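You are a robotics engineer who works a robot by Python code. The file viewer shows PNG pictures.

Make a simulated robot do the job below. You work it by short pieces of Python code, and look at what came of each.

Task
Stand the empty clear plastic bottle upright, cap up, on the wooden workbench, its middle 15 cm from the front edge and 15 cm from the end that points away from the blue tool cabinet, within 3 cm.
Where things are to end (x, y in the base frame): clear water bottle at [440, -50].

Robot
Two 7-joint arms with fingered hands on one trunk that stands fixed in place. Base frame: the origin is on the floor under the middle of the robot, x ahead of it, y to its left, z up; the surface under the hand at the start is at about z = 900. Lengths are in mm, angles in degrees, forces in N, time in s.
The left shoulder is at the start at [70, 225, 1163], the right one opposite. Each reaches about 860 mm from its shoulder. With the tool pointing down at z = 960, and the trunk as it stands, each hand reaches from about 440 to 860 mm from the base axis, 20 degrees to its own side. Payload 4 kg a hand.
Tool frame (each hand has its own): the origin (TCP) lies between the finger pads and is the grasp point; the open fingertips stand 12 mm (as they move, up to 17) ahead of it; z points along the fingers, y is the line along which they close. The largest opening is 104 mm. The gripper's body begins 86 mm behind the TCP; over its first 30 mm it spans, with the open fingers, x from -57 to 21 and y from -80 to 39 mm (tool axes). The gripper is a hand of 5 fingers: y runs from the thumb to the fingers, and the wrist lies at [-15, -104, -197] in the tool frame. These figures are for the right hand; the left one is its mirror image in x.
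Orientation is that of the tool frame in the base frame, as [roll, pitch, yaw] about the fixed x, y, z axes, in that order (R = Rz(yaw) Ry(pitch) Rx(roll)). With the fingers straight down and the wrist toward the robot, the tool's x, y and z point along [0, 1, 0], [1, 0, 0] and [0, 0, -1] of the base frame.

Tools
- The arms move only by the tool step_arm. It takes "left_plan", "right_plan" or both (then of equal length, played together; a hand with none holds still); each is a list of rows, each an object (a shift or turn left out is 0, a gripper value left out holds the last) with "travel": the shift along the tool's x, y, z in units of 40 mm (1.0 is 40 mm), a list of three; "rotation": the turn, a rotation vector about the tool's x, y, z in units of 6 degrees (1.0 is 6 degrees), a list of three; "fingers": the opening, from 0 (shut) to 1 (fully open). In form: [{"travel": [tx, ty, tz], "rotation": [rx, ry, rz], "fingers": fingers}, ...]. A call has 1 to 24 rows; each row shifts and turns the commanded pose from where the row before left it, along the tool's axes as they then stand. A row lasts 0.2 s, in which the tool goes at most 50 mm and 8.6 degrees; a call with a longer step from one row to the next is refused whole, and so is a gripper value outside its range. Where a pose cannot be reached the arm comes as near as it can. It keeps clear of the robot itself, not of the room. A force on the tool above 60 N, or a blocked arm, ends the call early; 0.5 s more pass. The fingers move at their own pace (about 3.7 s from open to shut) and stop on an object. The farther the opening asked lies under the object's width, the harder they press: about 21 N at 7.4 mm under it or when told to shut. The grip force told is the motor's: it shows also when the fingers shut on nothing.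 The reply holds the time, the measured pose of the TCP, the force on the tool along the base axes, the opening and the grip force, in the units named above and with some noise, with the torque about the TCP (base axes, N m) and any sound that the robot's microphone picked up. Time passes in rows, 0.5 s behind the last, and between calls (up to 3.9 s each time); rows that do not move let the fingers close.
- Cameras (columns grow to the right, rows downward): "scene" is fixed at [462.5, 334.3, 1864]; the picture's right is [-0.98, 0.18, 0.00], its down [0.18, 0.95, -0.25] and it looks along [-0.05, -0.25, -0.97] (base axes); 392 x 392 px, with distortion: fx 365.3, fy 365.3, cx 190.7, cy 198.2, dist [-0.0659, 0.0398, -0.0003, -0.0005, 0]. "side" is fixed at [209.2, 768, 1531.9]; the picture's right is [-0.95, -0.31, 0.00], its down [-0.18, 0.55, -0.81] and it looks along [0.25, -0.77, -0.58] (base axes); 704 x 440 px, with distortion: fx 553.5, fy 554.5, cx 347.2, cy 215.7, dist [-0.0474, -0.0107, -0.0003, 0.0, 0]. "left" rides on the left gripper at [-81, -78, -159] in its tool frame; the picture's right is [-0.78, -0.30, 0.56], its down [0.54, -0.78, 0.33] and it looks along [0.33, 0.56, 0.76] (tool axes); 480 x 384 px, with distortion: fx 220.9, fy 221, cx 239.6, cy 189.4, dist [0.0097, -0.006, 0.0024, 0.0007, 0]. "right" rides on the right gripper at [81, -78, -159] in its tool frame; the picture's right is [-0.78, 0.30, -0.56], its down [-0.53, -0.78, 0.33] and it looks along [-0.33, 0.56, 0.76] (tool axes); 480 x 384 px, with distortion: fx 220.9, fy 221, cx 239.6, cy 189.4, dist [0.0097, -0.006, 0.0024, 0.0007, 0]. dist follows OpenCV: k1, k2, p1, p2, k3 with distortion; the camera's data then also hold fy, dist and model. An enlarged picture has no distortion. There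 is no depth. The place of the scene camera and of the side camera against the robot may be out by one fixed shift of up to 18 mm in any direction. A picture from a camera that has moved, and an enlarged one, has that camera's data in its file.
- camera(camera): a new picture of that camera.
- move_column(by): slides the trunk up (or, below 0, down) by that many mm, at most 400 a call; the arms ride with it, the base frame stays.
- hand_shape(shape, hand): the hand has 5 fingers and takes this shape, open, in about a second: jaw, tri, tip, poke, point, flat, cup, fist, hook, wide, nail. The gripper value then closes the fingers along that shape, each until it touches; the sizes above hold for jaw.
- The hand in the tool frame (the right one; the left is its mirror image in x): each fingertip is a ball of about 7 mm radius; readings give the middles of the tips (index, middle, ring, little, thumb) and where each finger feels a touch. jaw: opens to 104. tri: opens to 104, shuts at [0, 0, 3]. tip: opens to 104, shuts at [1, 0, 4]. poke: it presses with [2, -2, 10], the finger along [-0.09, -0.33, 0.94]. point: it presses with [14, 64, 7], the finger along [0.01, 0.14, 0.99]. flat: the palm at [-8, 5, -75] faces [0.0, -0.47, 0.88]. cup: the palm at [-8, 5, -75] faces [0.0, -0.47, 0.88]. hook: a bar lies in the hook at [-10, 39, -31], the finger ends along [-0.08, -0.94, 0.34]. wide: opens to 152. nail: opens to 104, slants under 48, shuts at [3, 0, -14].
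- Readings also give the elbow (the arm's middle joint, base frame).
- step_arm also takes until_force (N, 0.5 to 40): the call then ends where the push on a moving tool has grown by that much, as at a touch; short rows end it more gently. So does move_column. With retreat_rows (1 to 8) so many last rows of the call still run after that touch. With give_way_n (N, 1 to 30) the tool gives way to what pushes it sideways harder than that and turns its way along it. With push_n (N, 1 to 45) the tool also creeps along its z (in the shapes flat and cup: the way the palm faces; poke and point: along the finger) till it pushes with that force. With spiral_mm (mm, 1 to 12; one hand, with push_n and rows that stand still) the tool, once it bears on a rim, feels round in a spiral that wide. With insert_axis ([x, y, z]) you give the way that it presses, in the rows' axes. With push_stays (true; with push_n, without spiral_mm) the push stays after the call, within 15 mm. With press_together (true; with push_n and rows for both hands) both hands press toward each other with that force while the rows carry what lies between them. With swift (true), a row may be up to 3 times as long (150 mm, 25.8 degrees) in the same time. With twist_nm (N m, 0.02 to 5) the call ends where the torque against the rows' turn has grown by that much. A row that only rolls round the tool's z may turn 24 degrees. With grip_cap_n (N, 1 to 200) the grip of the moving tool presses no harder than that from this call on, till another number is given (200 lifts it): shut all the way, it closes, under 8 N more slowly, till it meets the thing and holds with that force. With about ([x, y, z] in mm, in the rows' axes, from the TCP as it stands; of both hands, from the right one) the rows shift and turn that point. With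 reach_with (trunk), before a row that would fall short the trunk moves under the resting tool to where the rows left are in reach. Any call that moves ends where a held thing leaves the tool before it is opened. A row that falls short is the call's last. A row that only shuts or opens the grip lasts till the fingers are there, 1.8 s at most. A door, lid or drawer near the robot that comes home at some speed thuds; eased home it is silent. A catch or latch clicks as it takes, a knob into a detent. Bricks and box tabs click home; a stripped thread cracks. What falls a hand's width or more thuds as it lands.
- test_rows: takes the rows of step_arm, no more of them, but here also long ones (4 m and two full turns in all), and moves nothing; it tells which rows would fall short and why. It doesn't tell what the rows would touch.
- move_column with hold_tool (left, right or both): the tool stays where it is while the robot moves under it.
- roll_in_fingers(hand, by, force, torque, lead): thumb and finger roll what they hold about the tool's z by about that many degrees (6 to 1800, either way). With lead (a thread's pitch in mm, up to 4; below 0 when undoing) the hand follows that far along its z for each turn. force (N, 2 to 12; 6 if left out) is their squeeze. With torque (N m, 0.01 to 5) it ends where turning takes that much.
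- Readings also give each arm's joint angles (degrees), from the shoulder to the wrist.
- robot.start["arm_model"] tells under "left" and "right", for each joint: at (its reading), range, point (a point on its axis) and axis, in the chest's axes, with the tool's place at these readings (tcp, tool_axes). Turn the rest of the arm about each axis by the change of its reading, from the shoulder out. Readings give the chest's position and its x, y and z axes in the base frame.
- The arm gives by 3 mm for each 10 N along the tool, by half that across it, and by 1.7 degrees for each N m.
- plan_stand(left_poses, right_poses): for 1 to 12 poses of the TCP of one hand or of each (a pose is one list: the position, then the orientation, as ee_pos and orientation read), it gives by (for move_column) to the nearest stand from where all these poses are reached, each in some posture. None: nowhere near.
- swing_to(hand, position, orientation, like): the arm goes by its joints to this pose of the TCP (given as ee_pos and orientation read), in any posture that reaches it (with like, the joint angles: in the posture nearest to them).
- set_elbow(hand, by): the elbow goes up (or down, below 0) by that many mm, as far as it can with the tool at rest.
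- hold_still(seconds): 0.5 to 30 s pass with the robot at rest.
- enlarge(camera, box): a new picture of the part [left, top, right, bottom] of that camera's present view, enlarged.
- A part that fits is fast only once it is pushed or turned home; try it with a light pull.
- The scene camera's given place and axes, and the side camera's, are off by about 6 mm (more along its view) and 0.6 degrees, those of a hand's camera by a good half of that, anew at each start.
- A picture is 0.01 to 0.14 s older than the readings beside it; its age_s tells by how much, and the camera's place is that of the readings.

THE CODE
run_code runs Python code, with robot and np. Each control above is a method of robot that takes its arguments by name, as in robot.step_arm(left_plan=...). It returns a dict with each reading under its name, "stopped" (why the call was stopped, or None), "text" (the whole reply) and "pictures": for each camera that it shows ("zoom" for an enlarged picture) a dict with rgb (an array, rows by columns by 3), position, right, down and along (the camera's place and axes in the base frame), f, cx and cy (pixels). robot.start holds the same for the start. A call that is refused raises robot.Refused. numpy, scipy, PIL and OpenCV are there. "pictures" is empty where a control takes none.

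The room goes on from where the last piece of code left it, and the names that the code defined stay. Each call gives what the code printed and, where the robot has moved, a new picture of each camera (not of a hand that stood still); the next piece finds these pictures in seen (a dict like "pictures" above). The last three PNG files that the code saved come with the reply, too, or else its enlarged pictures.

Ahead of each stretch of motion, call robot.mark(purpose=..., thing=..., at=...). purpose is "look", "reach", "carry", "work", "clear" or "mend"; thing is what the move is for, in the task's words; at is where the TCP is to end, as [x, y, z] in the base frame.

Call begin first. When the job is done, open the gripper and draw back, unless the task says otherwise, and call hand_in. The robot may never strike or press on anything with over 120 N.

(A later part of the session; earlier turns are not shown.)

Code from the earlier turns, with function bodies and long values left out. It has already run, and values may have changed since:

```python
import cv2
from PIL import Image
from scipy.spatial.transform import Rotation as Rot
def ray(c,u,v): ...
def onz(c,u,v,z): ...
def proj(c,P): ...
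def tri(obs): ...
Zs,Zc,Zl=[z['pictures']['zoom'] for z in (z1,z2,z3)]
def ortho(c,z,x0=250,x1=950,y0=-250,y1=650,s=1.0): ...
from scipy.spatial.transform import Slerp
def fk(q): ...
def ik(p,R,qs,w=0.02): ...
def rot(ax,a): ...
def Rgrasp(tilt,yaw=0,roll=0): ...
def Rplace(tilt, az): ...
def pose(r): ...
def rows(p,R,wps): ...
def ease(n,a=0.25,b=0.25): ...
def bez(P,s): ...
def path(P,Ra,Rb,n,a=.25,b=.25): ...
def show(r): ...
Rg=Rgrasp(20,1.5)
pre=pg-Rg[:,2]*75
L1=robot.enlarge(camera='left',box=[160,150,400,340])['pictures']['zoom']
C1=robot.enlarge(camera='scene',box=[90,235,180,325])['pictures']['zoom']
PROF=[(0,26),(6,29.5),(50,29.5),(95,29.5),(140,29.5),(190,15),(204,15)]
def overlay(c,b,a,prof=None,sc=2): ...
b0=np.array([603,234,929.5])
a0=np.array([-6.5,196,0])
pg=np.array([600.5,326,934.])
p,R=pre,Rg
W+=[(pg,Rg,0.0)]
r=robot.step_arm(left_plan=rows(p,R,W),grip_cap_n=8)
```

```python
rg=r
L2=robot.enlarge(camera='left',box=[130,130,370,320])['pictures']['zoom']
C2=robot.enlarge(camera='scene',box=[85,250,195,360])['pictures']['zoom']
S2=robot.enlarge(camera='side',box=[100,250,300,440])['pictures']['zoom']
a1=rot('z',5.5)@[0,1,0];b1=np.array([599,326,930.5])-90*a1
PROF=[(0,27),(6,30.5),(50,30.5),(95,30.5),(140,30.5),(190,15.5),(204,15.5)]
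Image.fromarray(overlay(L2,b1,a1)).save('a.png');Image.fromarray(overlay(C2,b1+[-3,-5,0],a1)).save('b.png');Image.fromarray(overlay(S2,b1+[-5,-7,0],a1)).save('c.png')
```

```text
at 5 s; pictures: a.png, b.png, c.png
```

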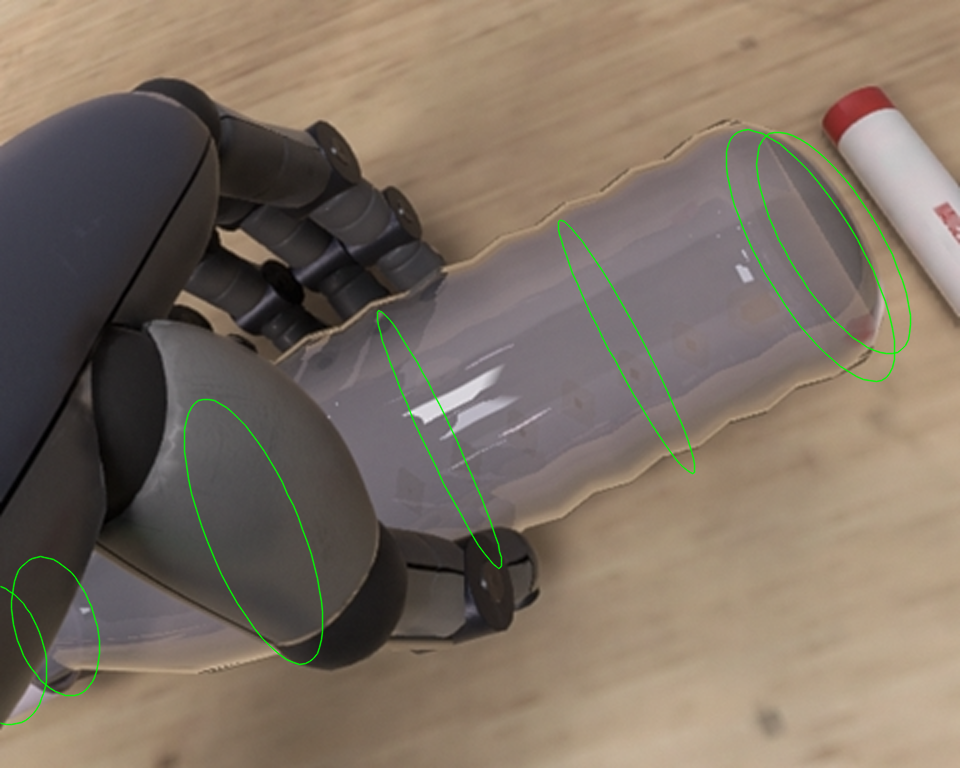

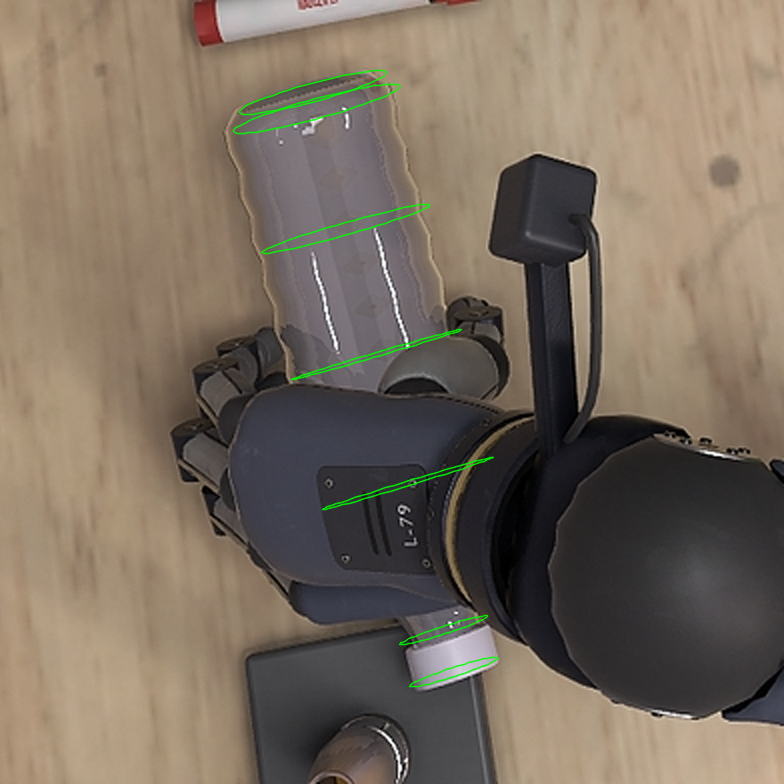

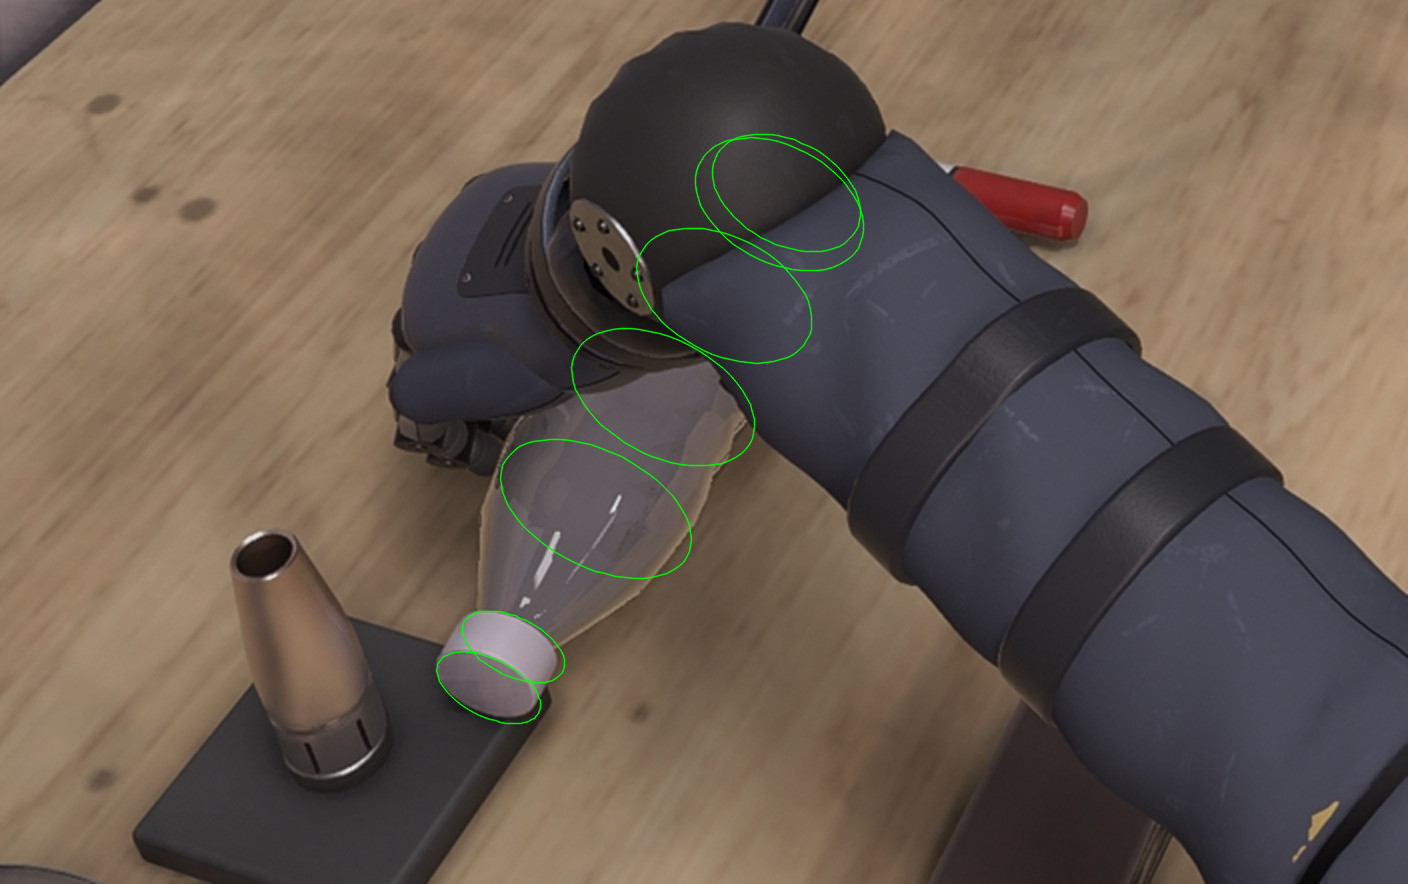

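```python
pm,Rm=pose(rg)
a1=rot('z',6)@[0,1,0];b1=np.array([599.5,326,930.5])-89*a1
at=Rm.T@a1;bt=Rm.T@(b1-pm);print(at,bt)
def upright(Rn,at):
    a=Rn@at;c=np.cross(a,[0,0,1.]);return Rot.from_rotvec(c/np.linalg.norm(c)*np.arccos(a[2])).as_matrix()@Rn
Rp=upright(Rplace(20,-35),at);pp=np.array([440,-50,900.])-Rp@bt;print(pp)
hov=pp+[0,0,35]
n=26
sp=ease(n,.15,.3);sr=np.r_[0,0,0,ease(n-3,.15,.2)]
sl=Slerp([0,1],Rot.from_matrix([Rg,Rp]))
WC=[(bez([pg,pg+[0,0,150],[490,20,1080],hov],a),sl(min(b,1)).as_matrix()) for a,b in zip(sp,sr)]
RC=rows(pg,Rg,WC)
q=np.array(rg['left_joint angles'])
for (p_,R_),d in zip(WC,RC):
    q,e=ik(p_,R_,q);a=R_@at;b=p_+R_@bt
    print(p_.round(),'low',round(b[2]-31*np.sqrt(max(0,1-a[2]**2))),'cam',round((p_+R_@[-81,-78,-159])[2]),'step',round(np.linalg.norm(d['travel'])*40),round(np.linalg.norm(d['rotation'])*6,1),q.round(),fk(q)[2][3].round())
print(robot.test_rows(left_plan=rows(pg,Rg,WC[1::2]))['text'])
```

```text
[ 0.94 -0.08 -0.34] [-80.84   6.93  34.88]
[435.43 -47.28 988.15]
[600. 326. 937.] low 901 cam 1114 step 3 0.0 [ 44.  58. -34.  95.  69. -64.  30.] [ 208.  500. 1042.]
[600. 325. 945.] low 909 cam 1122 step 8 0.0 [ 45.  58. -33.  95.  69. -65.  31.] [ 210.  501. 1044.]
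[599. 323. 958.] low 922 cam 1135 step 13 0.0 [ 46.  58. -33.  96.  69. -67.  31.] [ 213.  501. 1048.]
[597. 317. 975.] low 938 cam 1151 step 18 1.1 [ 48.  58. -33.  97.  69. -69.  32.] [ 216.  501. 1052.]
[593. 307. 992.] low 954 cam 1164 step 20 3.3 [ 49.  59. -33. 100.  69. -69.  32.] [ 217.  502. 1056.]
[ 588.  293. 1007.] low 965 cam 1172 step 21 5.6 [ 49.  59. -33. 103.  69. -69.  30.] [ 216.  503. 1059.]
[ 582.  277. 1019.] low 973 cam 1175 step 22 7.7 [ 49.  59. -32. 107.  68. -67.  26.] [ 214.  505. 1060.]
[ 575.  258. 1030.] low 979 cam 1174 step 23 7.7 [ 49.  60. -32. 111.  66. -65.  23.] [ 214.  505. 1060.]
[ 567.  237. 1039.] low 983 cam 1170 step 24 7.7 [ 49.  59. -33. 115.  65. -63.  20.] [ 214.  505. 1059.]
[ 558.  214. 1046.] low 985 cam 1164 step 25 7.7 [ 49.  59. -33. 119.  63. -61.  18.] [ 216.  503. 1057.]
[ 549.  190. 1052.] low 985 cam 1156 step 26 7.7 [ 49.  58. -34. 123.  61. -59.  15.] [ 220.  499. 1054.]
[ 539.  165. 1056.] low 984 cam 1146 step 27 7.7 [ 49.  56. -36. 126.  58. -58.  11.] [ 226.  494. 1050.]
[ 528.  140. 1059.] low 982 cam 1135 step 28 7.7 [ 50.  55. -37. 129.  55. -57.   8.] [ 233.  488. 1045.]
[ 518.  114. 1060.] low 978 cam 1122 step 28 7.7 [ 50.  53. -40. 131.  52. -55.   4.] [ 241.  480. 1039.]
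[ 507.   89. 1059.] low 974 cam 1108 step 28 7.7 [ 50.  50. -42. 133.  49. -54.   0.] [ 249.  472. 1034.]
[ 496.   64. 1057.] low 969 cam 1094 step 27 7.7 [ 51.  48. -45. 135.  46. -53.  -4.] [ 257.  462. 1028.]
[ 485.   41. 1055.] low 963 cam 1079 step 26 7.7 [ 51.  46. -48. 136.  44. -51.  -9.] [ 265.  453. 1023.]
[ 474.   19. 1050.] low 957 cam 1065 step 25 7.7 [ 52.  44. -52. 136.  42. -50. -15.] [ 273.  444. 1020.]
[ 464.   -0. 1045.] low 951 cam 1051 step 22 7.7 [ 53.  43. -55. 136.  41. -48. -21.] [ 279.  437. 1019.]
[ 456.  -16. 1040.] low 946 cam 1038 step 18 7.7 [ 54.  42. -59. 136.  41. -45. -27.] [ 284.  434. 1021.]
[ 449.  -27. 1036.] low 942 cam 1027 step 14 7.7 [ 56.  42. -62. 135.  43. -42. -34.] [ 288.  434. 1027.]
[ 444.  -35. 1031.] low 939 cam 1019 step 11 7.5 [ 59.  43. -66. 135.  45. -38. -42.] [ 292.  436. 1037.]
[ 440.  -41. 1028.] low 937 cam 1013 step 8 5.8 [ 61.  43. -69. 134.  48. -36. -49.] [ 295.  437. 1045.]
[ 438.  -45. 1025.] low 936 cam 1010 step 5 4.2 [ 63.  43. -72. 133.  50. -34. -53.] [ 298.  438. 1052.]
[ 436.  -47. 1024.] low 935 cam 1008 step 3 2.5 [ 64.  43. -73. 133.  51. -33. -56.] [ 299.  438. 1057.]
[ 435.  -47. 1023.] low 935 cam 1008 step 1 0.8 [ 64.  43. -74. 133.  52. -32. -57.] [ 300.  439. 1058.]
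every row is in reach
left fingertips at the last pose, as now bent (base frame): [[416.0, -76.0, 1015.0], [420.0, -79.0, 1031.0], [422.0, -80.0, 1048.0], [416.0, -79.0, 1067.0], [457.0, -19.0, 1026.0]]
at 5 s; pictures: scene, side
```

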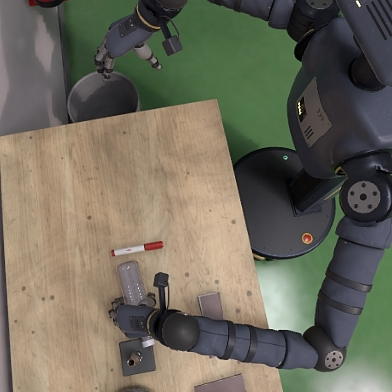

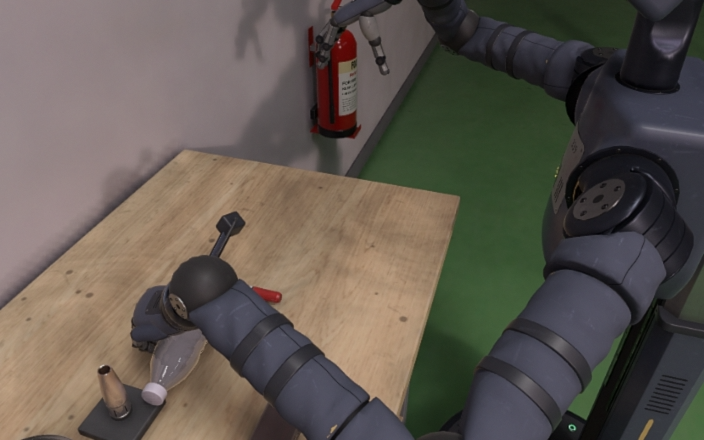

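```python
n=24
sp=ease(n,.15,.3);sr=np.r_[0,0,0,ease(n-3,.12,.17)]
WC=[(bez([pg,pg+[0,0,150],[495,20,1080],hov],a),sl(min(b,1)).as_matrix()) for a,b in zip(sp,sr)]
robot.mark(purpose='carry',thing='clear plastic bottle',at=pp.tolist())
r=robot.step_arm(left_plan=rows(pg,Rg,WC));show(r)
```

```text
time: 10.6
left_ee_pos: [433.9, -46.9, 1025.3]
left_orientation: [-165.6, -69.8, -48.9]
left_force: [0.0, -0.1, -0.7]
left_torque: [0.0, 0.0, 0.0]
left_finger_gap: 53.8
left_grasp_force: 8.2
left_shape: jaw
left_fingertips: [[-5.7, 33.2, 4.0], [11.0, 33.7, 4.7], [28.1, 30.7, 0.2], [43.3, 32.4, -12.3], [-1.0, -36.9, 3.2]]
left_touch: [[-6.1, 27.8, 5.0], [9.9, 29.2, 3.0], [27.1, 26.0, -1.0], -, [0.1, -31.4, 4.4]]
left_joint angles: [64.7, 43.9, -73.8, 133.4, 52.3, -32.1, -57.8]
left_elbow: [297.4, 443.0, 1062.2]
left joints allow a turn about the tool's z of: [170.0, -100.0]
trunk travel left (down, up): [-658.0, 282.0]
chest position: [-0.1, 0.9, 1162.6]
chest axes: [[1.0, 0.0, -0.0001], [0.0, 1.0, -0.0001], [0.0001, 0.0001, 1.0]]
at 11 s; pictures: scene, left, side
```

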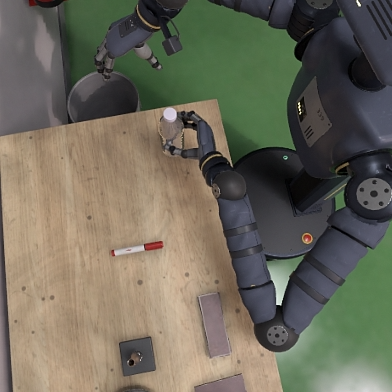

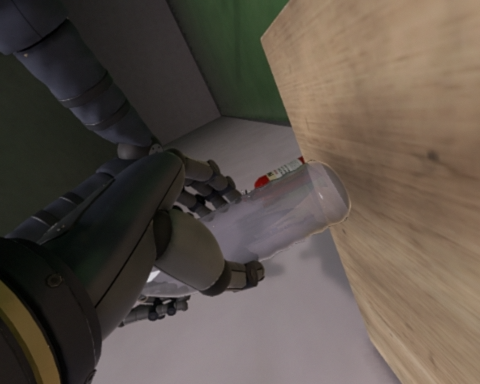

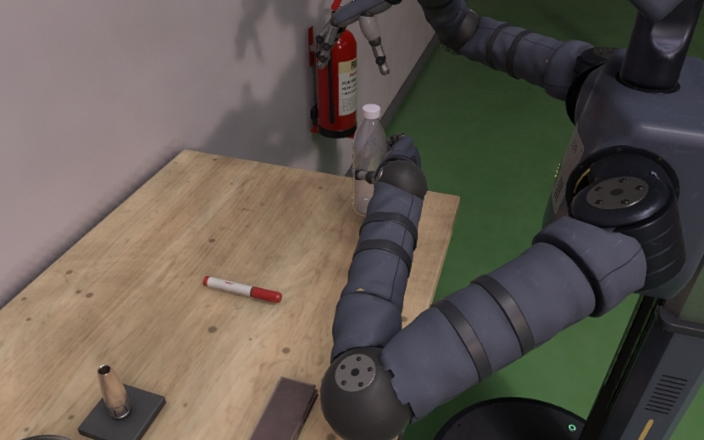

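```python
rh=r;ph,Rh=pose(rh)
L3=robot.enlarge(camera='left',box=[130,130,370,320])['pictures']['zoom']
C3=robot.enlarge(camera='scene',box=[140,95,210,165])['pictures']['zoom']
S3=robot.enlarge(camera='side',box=[310,95,430,225])['pictures']['zoom']
a2=Rh@at;b2=ph+Rh@bt;print(a2,b2)
Image.fromarray(overlay(L3,b2,a2)).save('a.png');Image.fromarray(overlay(C3,b2+[-4,-2,0],a2)).save('b.png');Image.fromarray(overlay(S3,b2+[-5,-8,0],a2)).save('c.png')
```

```text
[-0.01  0.    1.  ] [438.93 -49.69 937.18]
at 11 s; pictures: a.png, b.png, c.png
```

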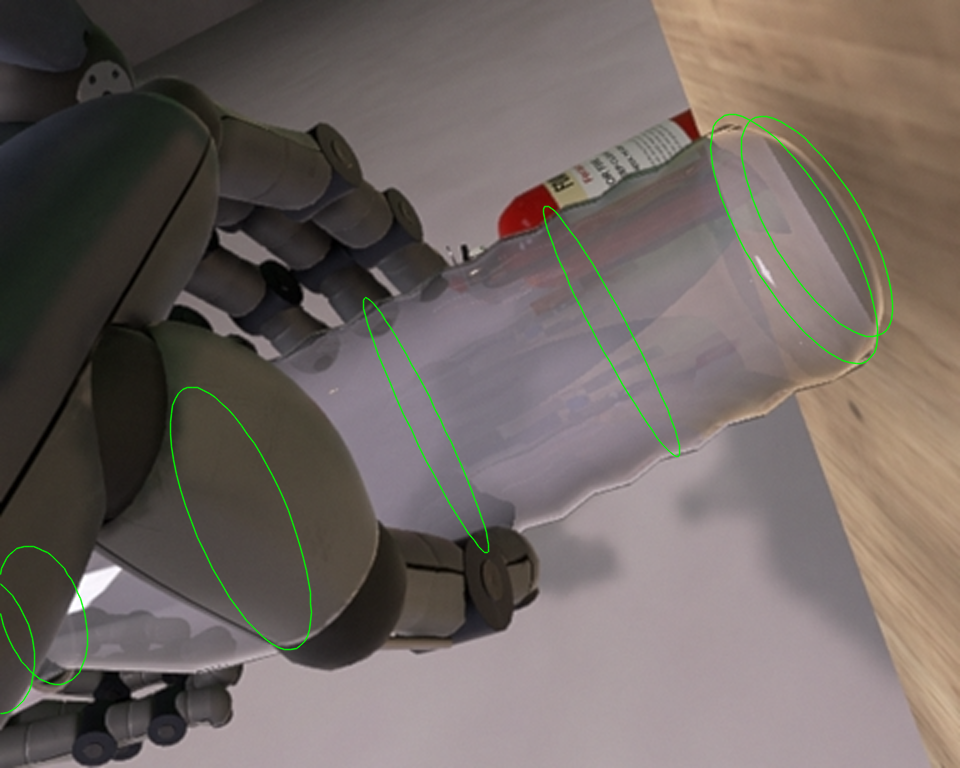

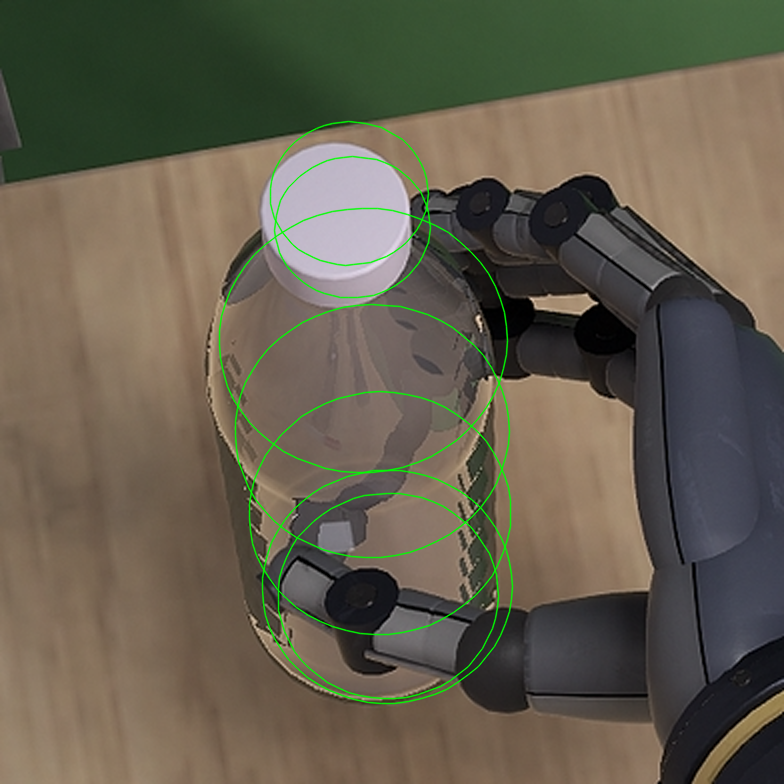

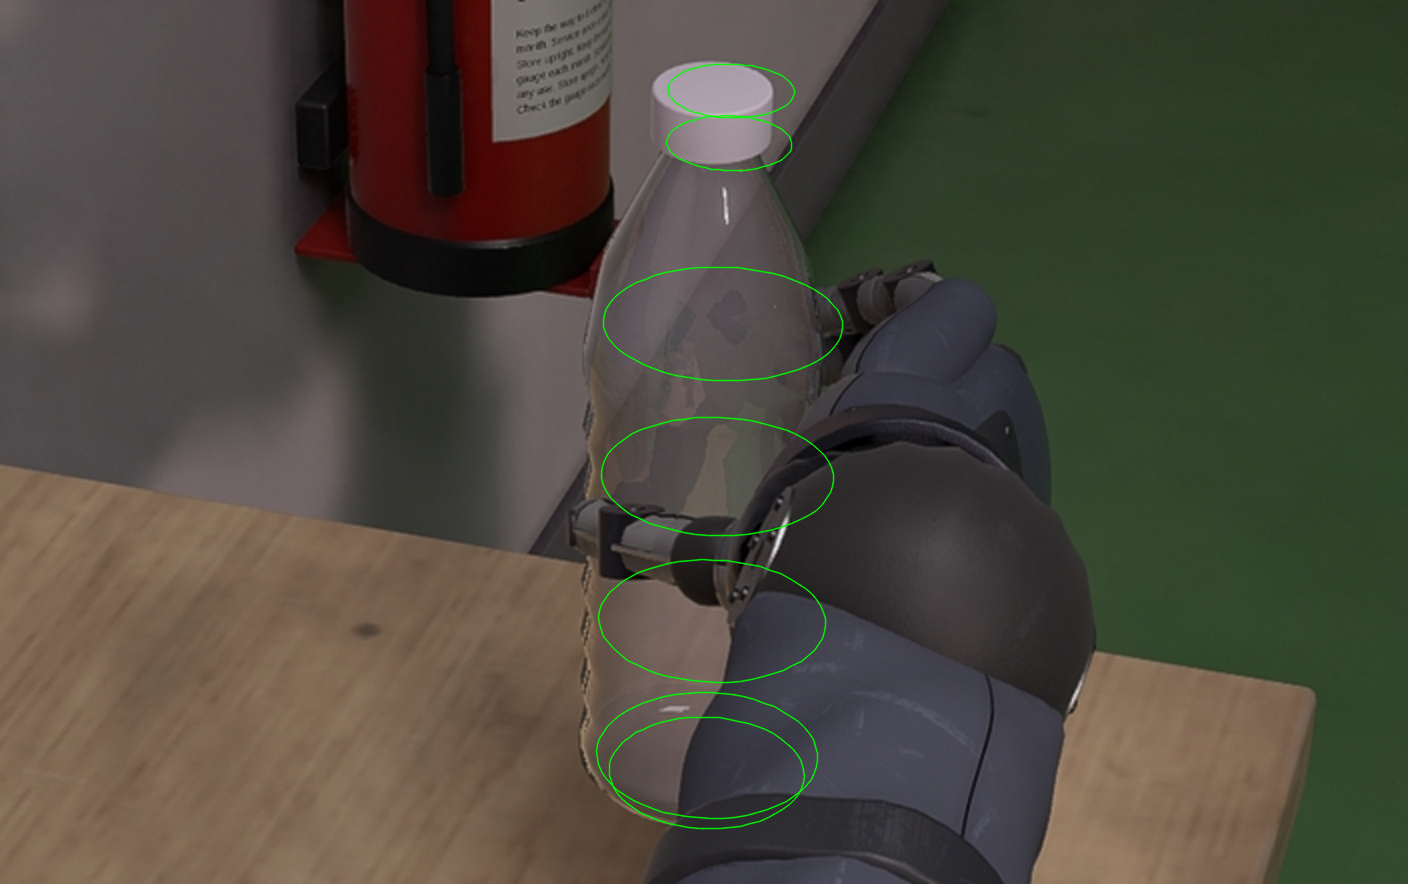

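```python
W=[(hov-[0,0,d],Rp) for d in np.cumsum([5,5,5,5,5,4,3,2,2,1.5,1.5,1.5,1.5,1.5])]
r=robot.step_arm(left_plan=rows(hov,Rp,W),until_force=3);show(r)
p_,R_=pose(r);print(R_@at,p_+R_@bt)
```

```text
time: 13.2
left_ee_pos: [433.9, -48.3, 990.9]
left_orientation: [-166.1, -69.6, -48.2]
left_force: [1.1, -0.2, 1.9]
left_torque: [0.03, -0.01, -0.01]
left_finger_gap: 53.6
left_grasp_force: 7.7
left_shape: jaw
left_fingertips: [[-5.7, 33.2, 4.0], [11.0, 33.7, 4.7], [28.1, 30.7, 0.2], [43.3, 32.4, -12.3], [1.5, -37.6, 3.2]]
left_touch: [[-6.1, 26.9, 5.6], [10.6, 27.8, 3.3], [27.1, 25.5, -0.6], -, [2.0, -31.5, 3.9]]
left_joint angles: [60.0, 43.7, -75.8, 131.8, 47.6, -29.4, -59.2]
left_elbow: [292.0, 435.6, 1040.5]
left joints allow a turn about the tool's z of: [170.0, -100.0]
trunk travel left (down, up): [-659.0, 281.0]
chest position: [-0.2, 0.8, 1162.6]
chest axes: [[1.0, 0.0, -0.0001], [0.0, 1.0, 0.0], [0.0001, 0.0, 1.0]]
stopped in row 10 (left hand): the force on the tool changed by as much as was asked; the commanded pose now lies on the row's line, as far along as the tool got
[-0. -0.  1.] [438.54 -51.01 902.75]
at 13 s; pictures: scene, left, side
```

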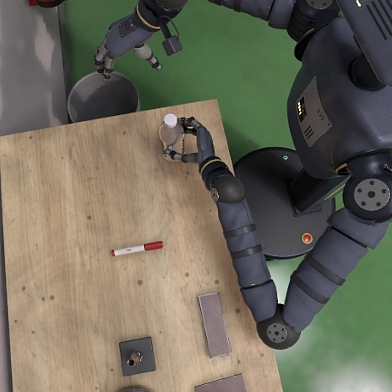

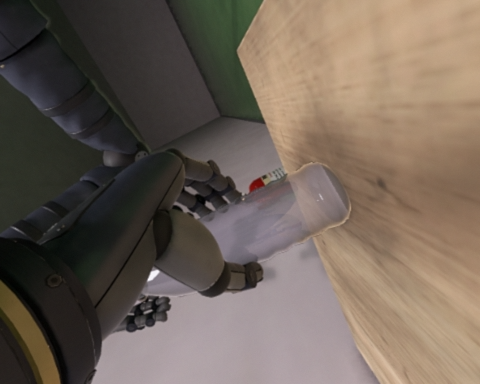

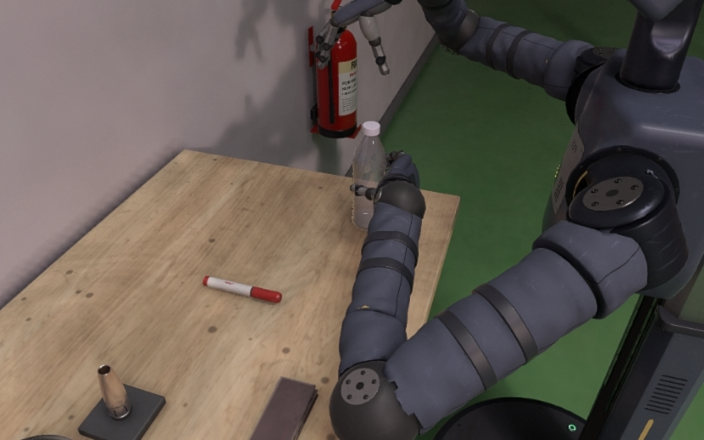

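```python
ps,Rs=pose(r)
zt=Rs[:,2]
end=ps-zt*75+np.array([25,70,70])
WR=path([ps,ps-zt*65,ps-zt*75+[5,20,30],end],Rs,Rs,10,.3,.3)
q=np.array(r['left_joint angles']);tips=np.array(robot.start['left_fingertips'])
for p_,R_ in WR:
    q,e=ik(p_,R_,q);T=p_+tips@R_.T
    print(p_.round(),q.round(),round(e,1),'tip clearance',(np.linalg.norm(T[:,:2]-[439,-51],axis=1)-38).round())
print(robot.test_rows(left_plan=rows(ps,Rs,WR))['text'])
S4=robot.enlarge(camera='side',box=[310,110,430,240])['pictures']['zoom']
Image.fromarray(overlay(S4,np.array([440,-50,900.])+[-3,-8,0],[0,0,1])).save('c.png')
```

```text
[430. -46. 992.] [ 60.  44. -75. 133.  47. -30. -59.] 0.0 tip clearance [21. 22. 25. 25. 21.]
[421. -39. 997.] [ 59.  46. -75. 135.  47. -31. -58.] 0.0 tip clearance [24. 24. 26. 28. 24.]
[ 407.  -27. 1007.] [ 60.  48. -74. 139.  47. -31. -57.] 0.0 tip clearance [30. 28. 30. 35. 33.]
[ 396.  -14. 1019.] [ 61.  52. -73. 142.  49. -31. -56.] 0.0 tip clearance [38. 34. 35. 42. 46.]
[ 390.    0. 1032.] [ 63.  56. -72. 144.  54. -30. -57.] 0.1 tip clearance [43. 39. 39. 48. 61.]
[ 388.   15. 1046.] [ 64.  59. -69. 144.  65. -29. -65.] 4.8 tip clearance [47. 42. 41. 51. 76.]
[ 391.   32. 1062.] [ 65.  63. -66. 144.  76. -29. -72.] 5.1 tip clearance [50. 44. 43. 54. 92.]
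[ 395.   47. 1075.] [ 67.  67. -64. 144.  84. -29. -77.] 2.2 tip clearance [ 53.  47.  45.  57. 107.]
[ 399.   57. 1083.] [ 68.  69. -63. 144.  89. -29. -81.] 0.0 tip clearance [ 57.  50.  48.  60. 117.]
[ 400.   61. 1086.] [ 68.  69. -62. 143.  92. -29. -83.] 0.0 tip clearance [ 58.  51.  49.  61. 121.]
left hand would fall short: row 6 (row 6: joint 4 at its end (1 is at the shoulder); short by 17.0 mm and 0.0 degrees; another posture of the arm reaches the last pose; with reach_with the robot looks for a place from which the rows are in reach)
left fingertips at the last pose, as now bent (base frame): [[383.0, 34.0, 1077.0], [387.0, 29.0, 1093.0], [389.0, 29.0, 1111.0], [382.0, 30.0, 1129.0], [424.0, 90.0, 1090.0]]
at 13 s; pictures: scene, side, c.png
```

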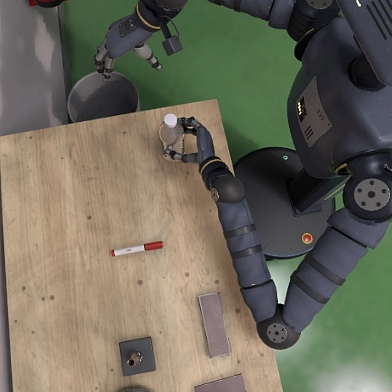

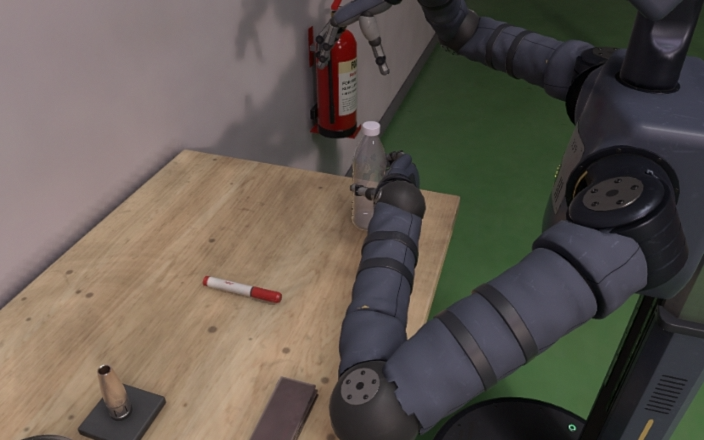

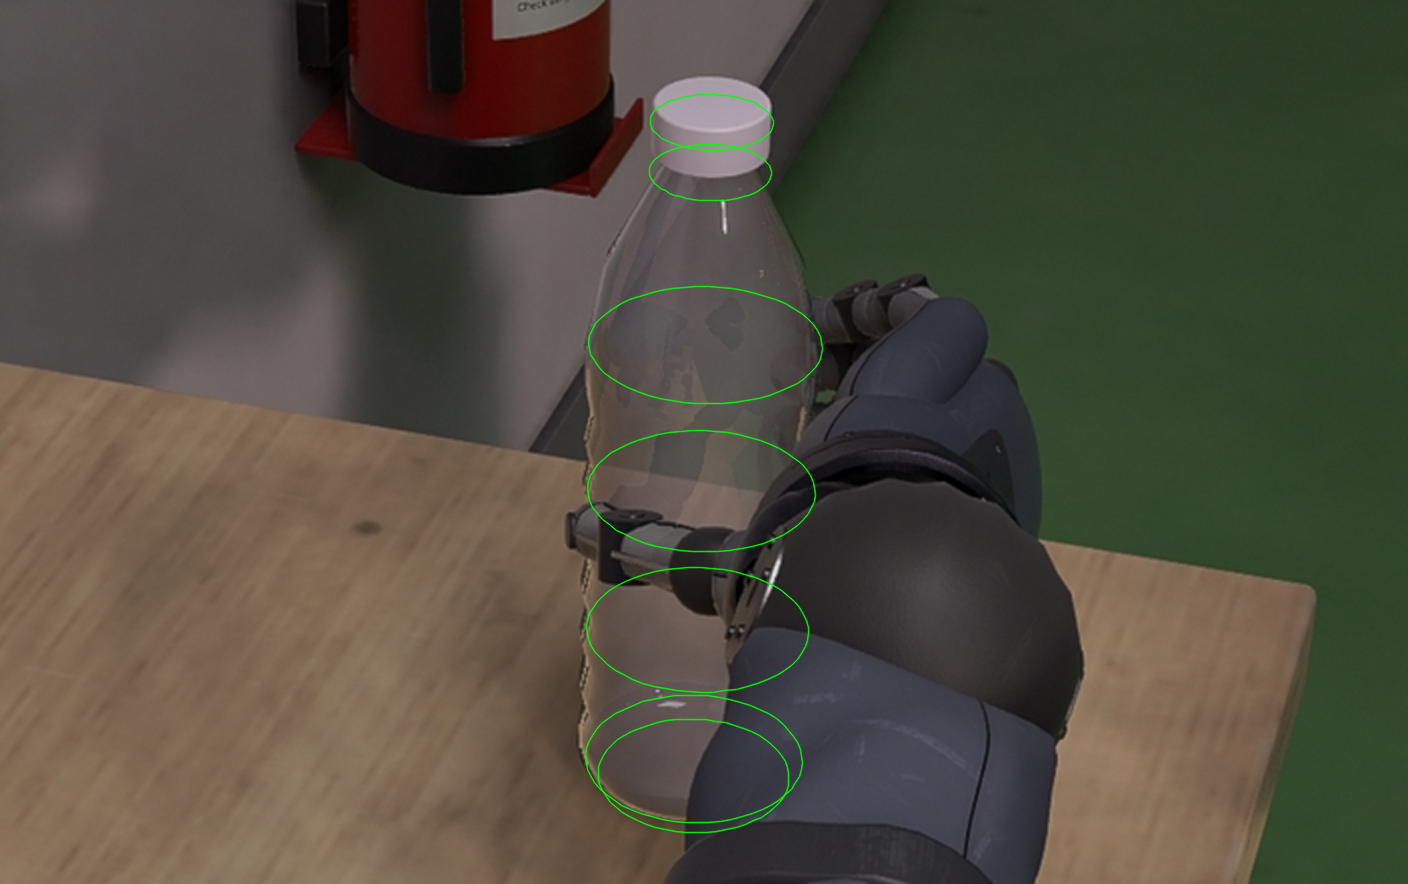

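```python
Re=rot('z',-24)@Rs
end=ps+np.array([-35,130,75])
WR=path([ps,ps+[-32,30,14],ps+[-42,75,45],end],Rs,Re,10,.3,.3)
q=np.array(r['left_joint angles'])
for p_,R_ in WR:
    q,e=ik(p_,R_,q);T=p_+tips@R_.T
    print(p_.round(),q.round(),round(e,1),fk(q)[2][3].round(),'tip clearance',(np.linalg.norm(T[:,:2]-[439,-51],axis=1)-38).round())
print(robot.test_rows(left_plan=rows(ps,Rs,WR))['text'])
```

```text
[432. -46. 992.] [ 61.  44. -76. 132.  49. -29. -60.] 0.0 [ 290.  442. 1044.] tip clearance [20. 22. 24. 24. 22.]
[425. -39. 995.] [ 63.  47. -78. 133.  53. -26. -63.] 0.0 [ 286.  452. 1056.] tip clearance [21. 21. 24. 25. 24.]
[ 416.  -27. 1002.] [ 68.  51. -81. 134.  63. -22. -71.] 0.0 [ 279.  468. 1079.] tip clearance [25. 23. 25. 29. 32.]
[ 408.  -11. 1012.] [ 70.  55. -81. 135.  83. -21. -89.] 0.0 [ 264.  484. 1094.] tip clearance [32. 29. 30. 37. 44.]
[ 402.    7. 1022.] [  66.   59.  -75.  134.  102.  -26. -108.] 0.0 [ 244.  497. 1091.] tip clearance [43. 39. 39. 48. 59.]
[ 398.   27. 1034.] [  63.   62.  -68.  133.  116.  -32. -121.] 0.0 [ 227.  507. 1090.] tip clearance [56. 51. 50. 60. 76.]
[ 397.   48. 1047.] [  61.   64.  -62.  131.  127.  -39. -130.] 0.0 [ 213.  516. 1093.] tip clearance [71. 66. 65. 75. 94.]
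[ 397.   66. 1057.] [  60.   66.  -59.  129.  134.  -45. -136.] 0.0 [ 203.  521. 1097.] tip clearance [ 85.  79.  78.  90. 110.]
[ 398.   78. 1064.] [  59.   67.  -57.  127.  138.  -49. -139.] 0.0 [ 199.  523. 1099.] tip clearance [ 94.  89.  87.  99. 120.]
[ 399.   82. 1066.] [  59.   67.  -56.  126.  139.  -51. -140.] 0.0 [ 197.  524. 1100.] tip clearance [ 98.  92.  90. 102. 124.]
every row is in reach
left fingertips at the last pose, as now bent (base frame): [[372.0, 64.0, 1057.0], [374.0, 59.0, 1073.0], [375.0, 57.0, 1090.0], [370.0, 61.0, 1108.0], [432.0, 99.0, 1070.0]]
at 13 s; pictures: scene, side
```

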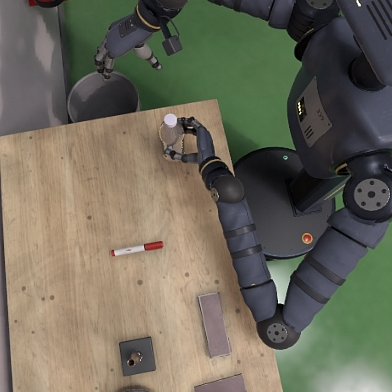

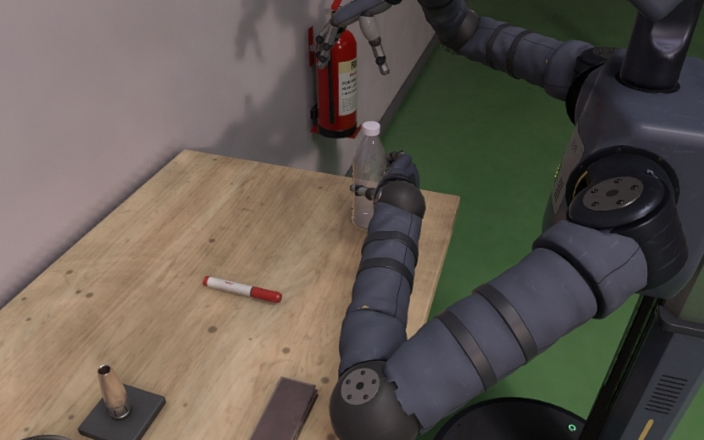

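```python
robot.mark(purpose='clear',thing='clear plastic bottle',at=end.tolist())
r=robot.step_arm(left_plan=[{'fingers':1.0}])
print(r['left_finger_gap'],r.get('left_touch'),r['stopped'])
if r['left_finger_gap']>95 and 'left_touch' not in r['text']:
    r=robot.step_arm(left_plan=rows(ps,Rs,WR))
show(r)
```

```text
97.3 None None
time: 17.4
left_ee_pos: [398.2, 84.6, 1067.1]
left_orientation: [-166.3, -69.6, -72.3]
left_force: [0.2, -0.2, -1.0]
left_torque: [0.0, -0.02, 0.0]
left_finger_gap: 97.3
left_grasp_force: 0.1
left_shape: jaw
left_fingertips: [[-6.0, 57.7, 3.7], [12.2, 60.0, 4.4], [27.2, 59.7, 0.9], [43.8, 55.3, -17.9], [0.0, -58.7, 2.2]]
left_joint angles: [65.8, 69.2, -63.8, 126.1, 142.5, -49.3, -143.3]
left_elbow: [192.8, 527.3, 1116.5]
left joints allow a turn about the tool's z of: [90.0, -110.0]
trunk travel left (down, up): [-659.0, 281.0]
chest position: [-0.5, 0.8, 1163.1]
chest axes: [[1.0, 0.0, -0.0002], [0.0, 1.0, -0.0001], [0.0002, 0.0001, 1.0]]
at 18 s; pictures: scene, left, side
```

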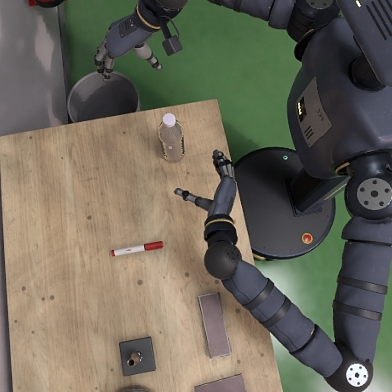

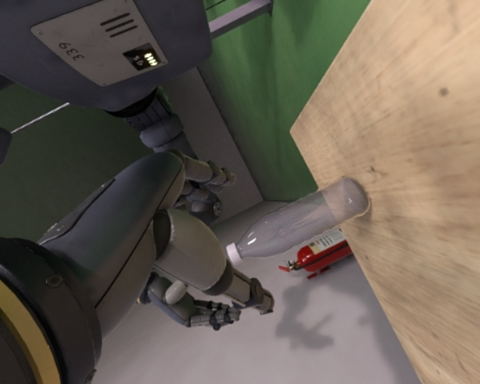

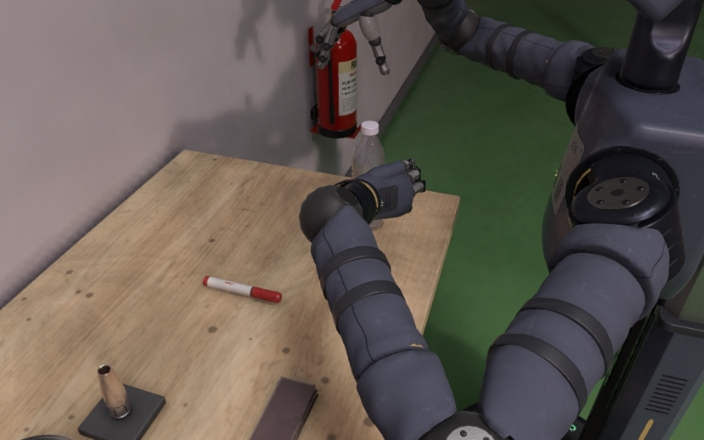

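```python
print('cap',tri([(seen['scene'],169,118.5),(seen['side'],370,124.5),(seen['left'],229,254)]))
capf=tri([(seen['scene'],169,118.5),(seen['side'],370,124.5)])[0]
cor=onz(seen['scene'],217,99,900);cs=onz(seen['scene'],169,118.5,1103)
print('corner',cor,'cap (scene)',cs,'from edges',(cs-cor)[:2])
C5=robot.enlarge(camera='scene',box=[135,85,235,185])['pictures']['zoom']
Image.fromarray(overlay(C5,np.array([440,-50,900.]),[0,0,1],prof=[(0,30),(203,15)])).save('a.png')
Image.fromarray(overlay(seen['left'],np.array([440,-50,900.]),[0,0,1],prof=[(0,30),(203,15)])).save('b.png')
```

```text
cap (array([ 438.3 ,  -53.31, 1111.19]), [1.9, 1.0, 1.3])
corner [ 283.62 -197.31  900.  ] cap (scene) [ 439.69  -56.5  1103.  ] from edges [156.08 140.81]
at 20 s; pictures: a.png, b.png
```

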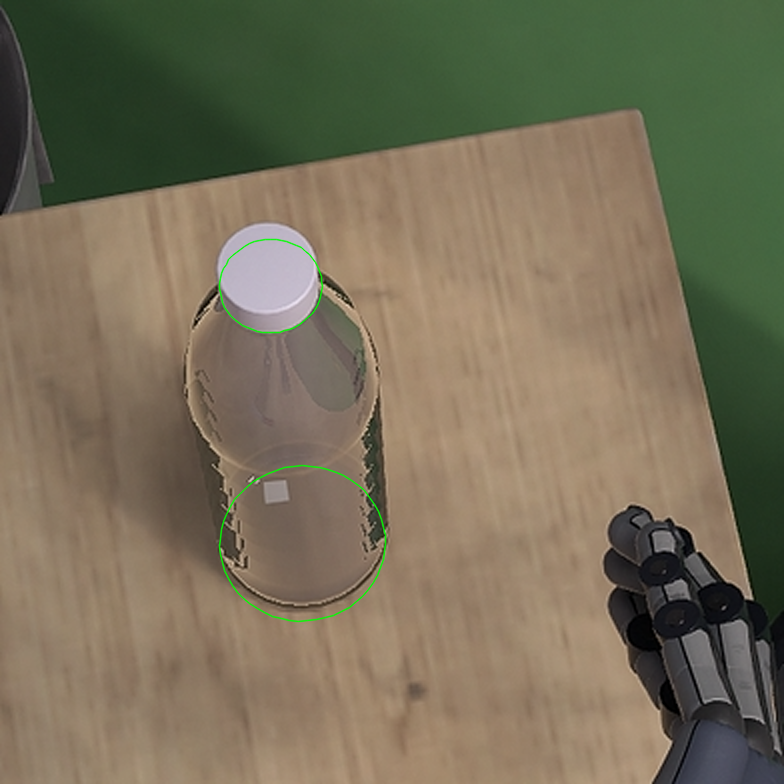

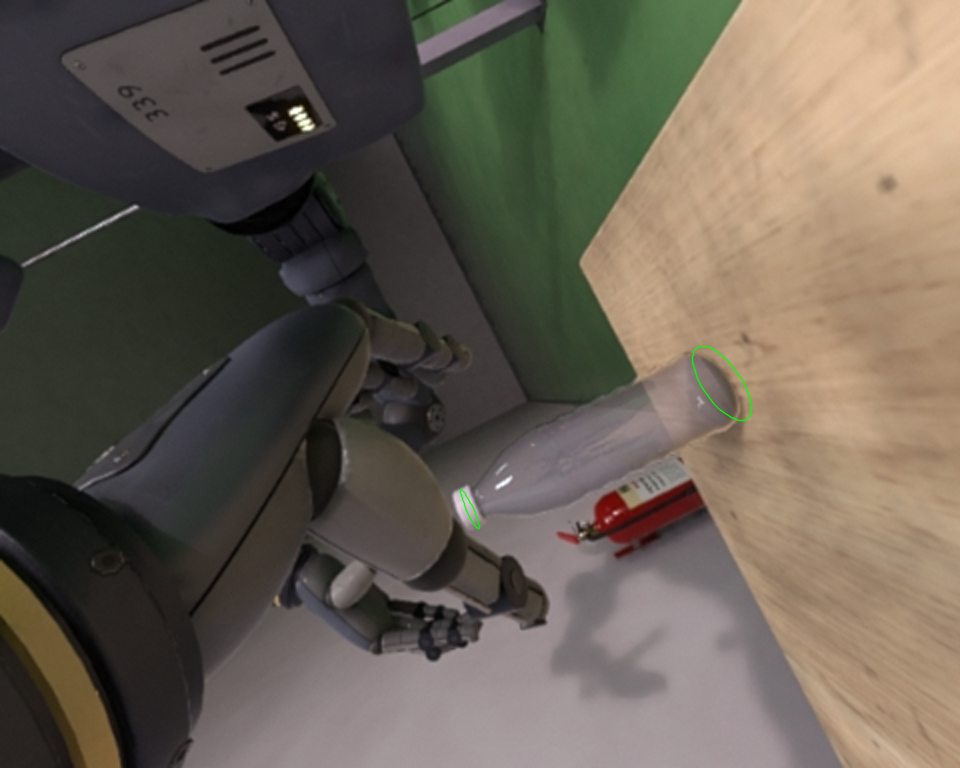

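Request:
hand_in()

```text
Handed in.
```

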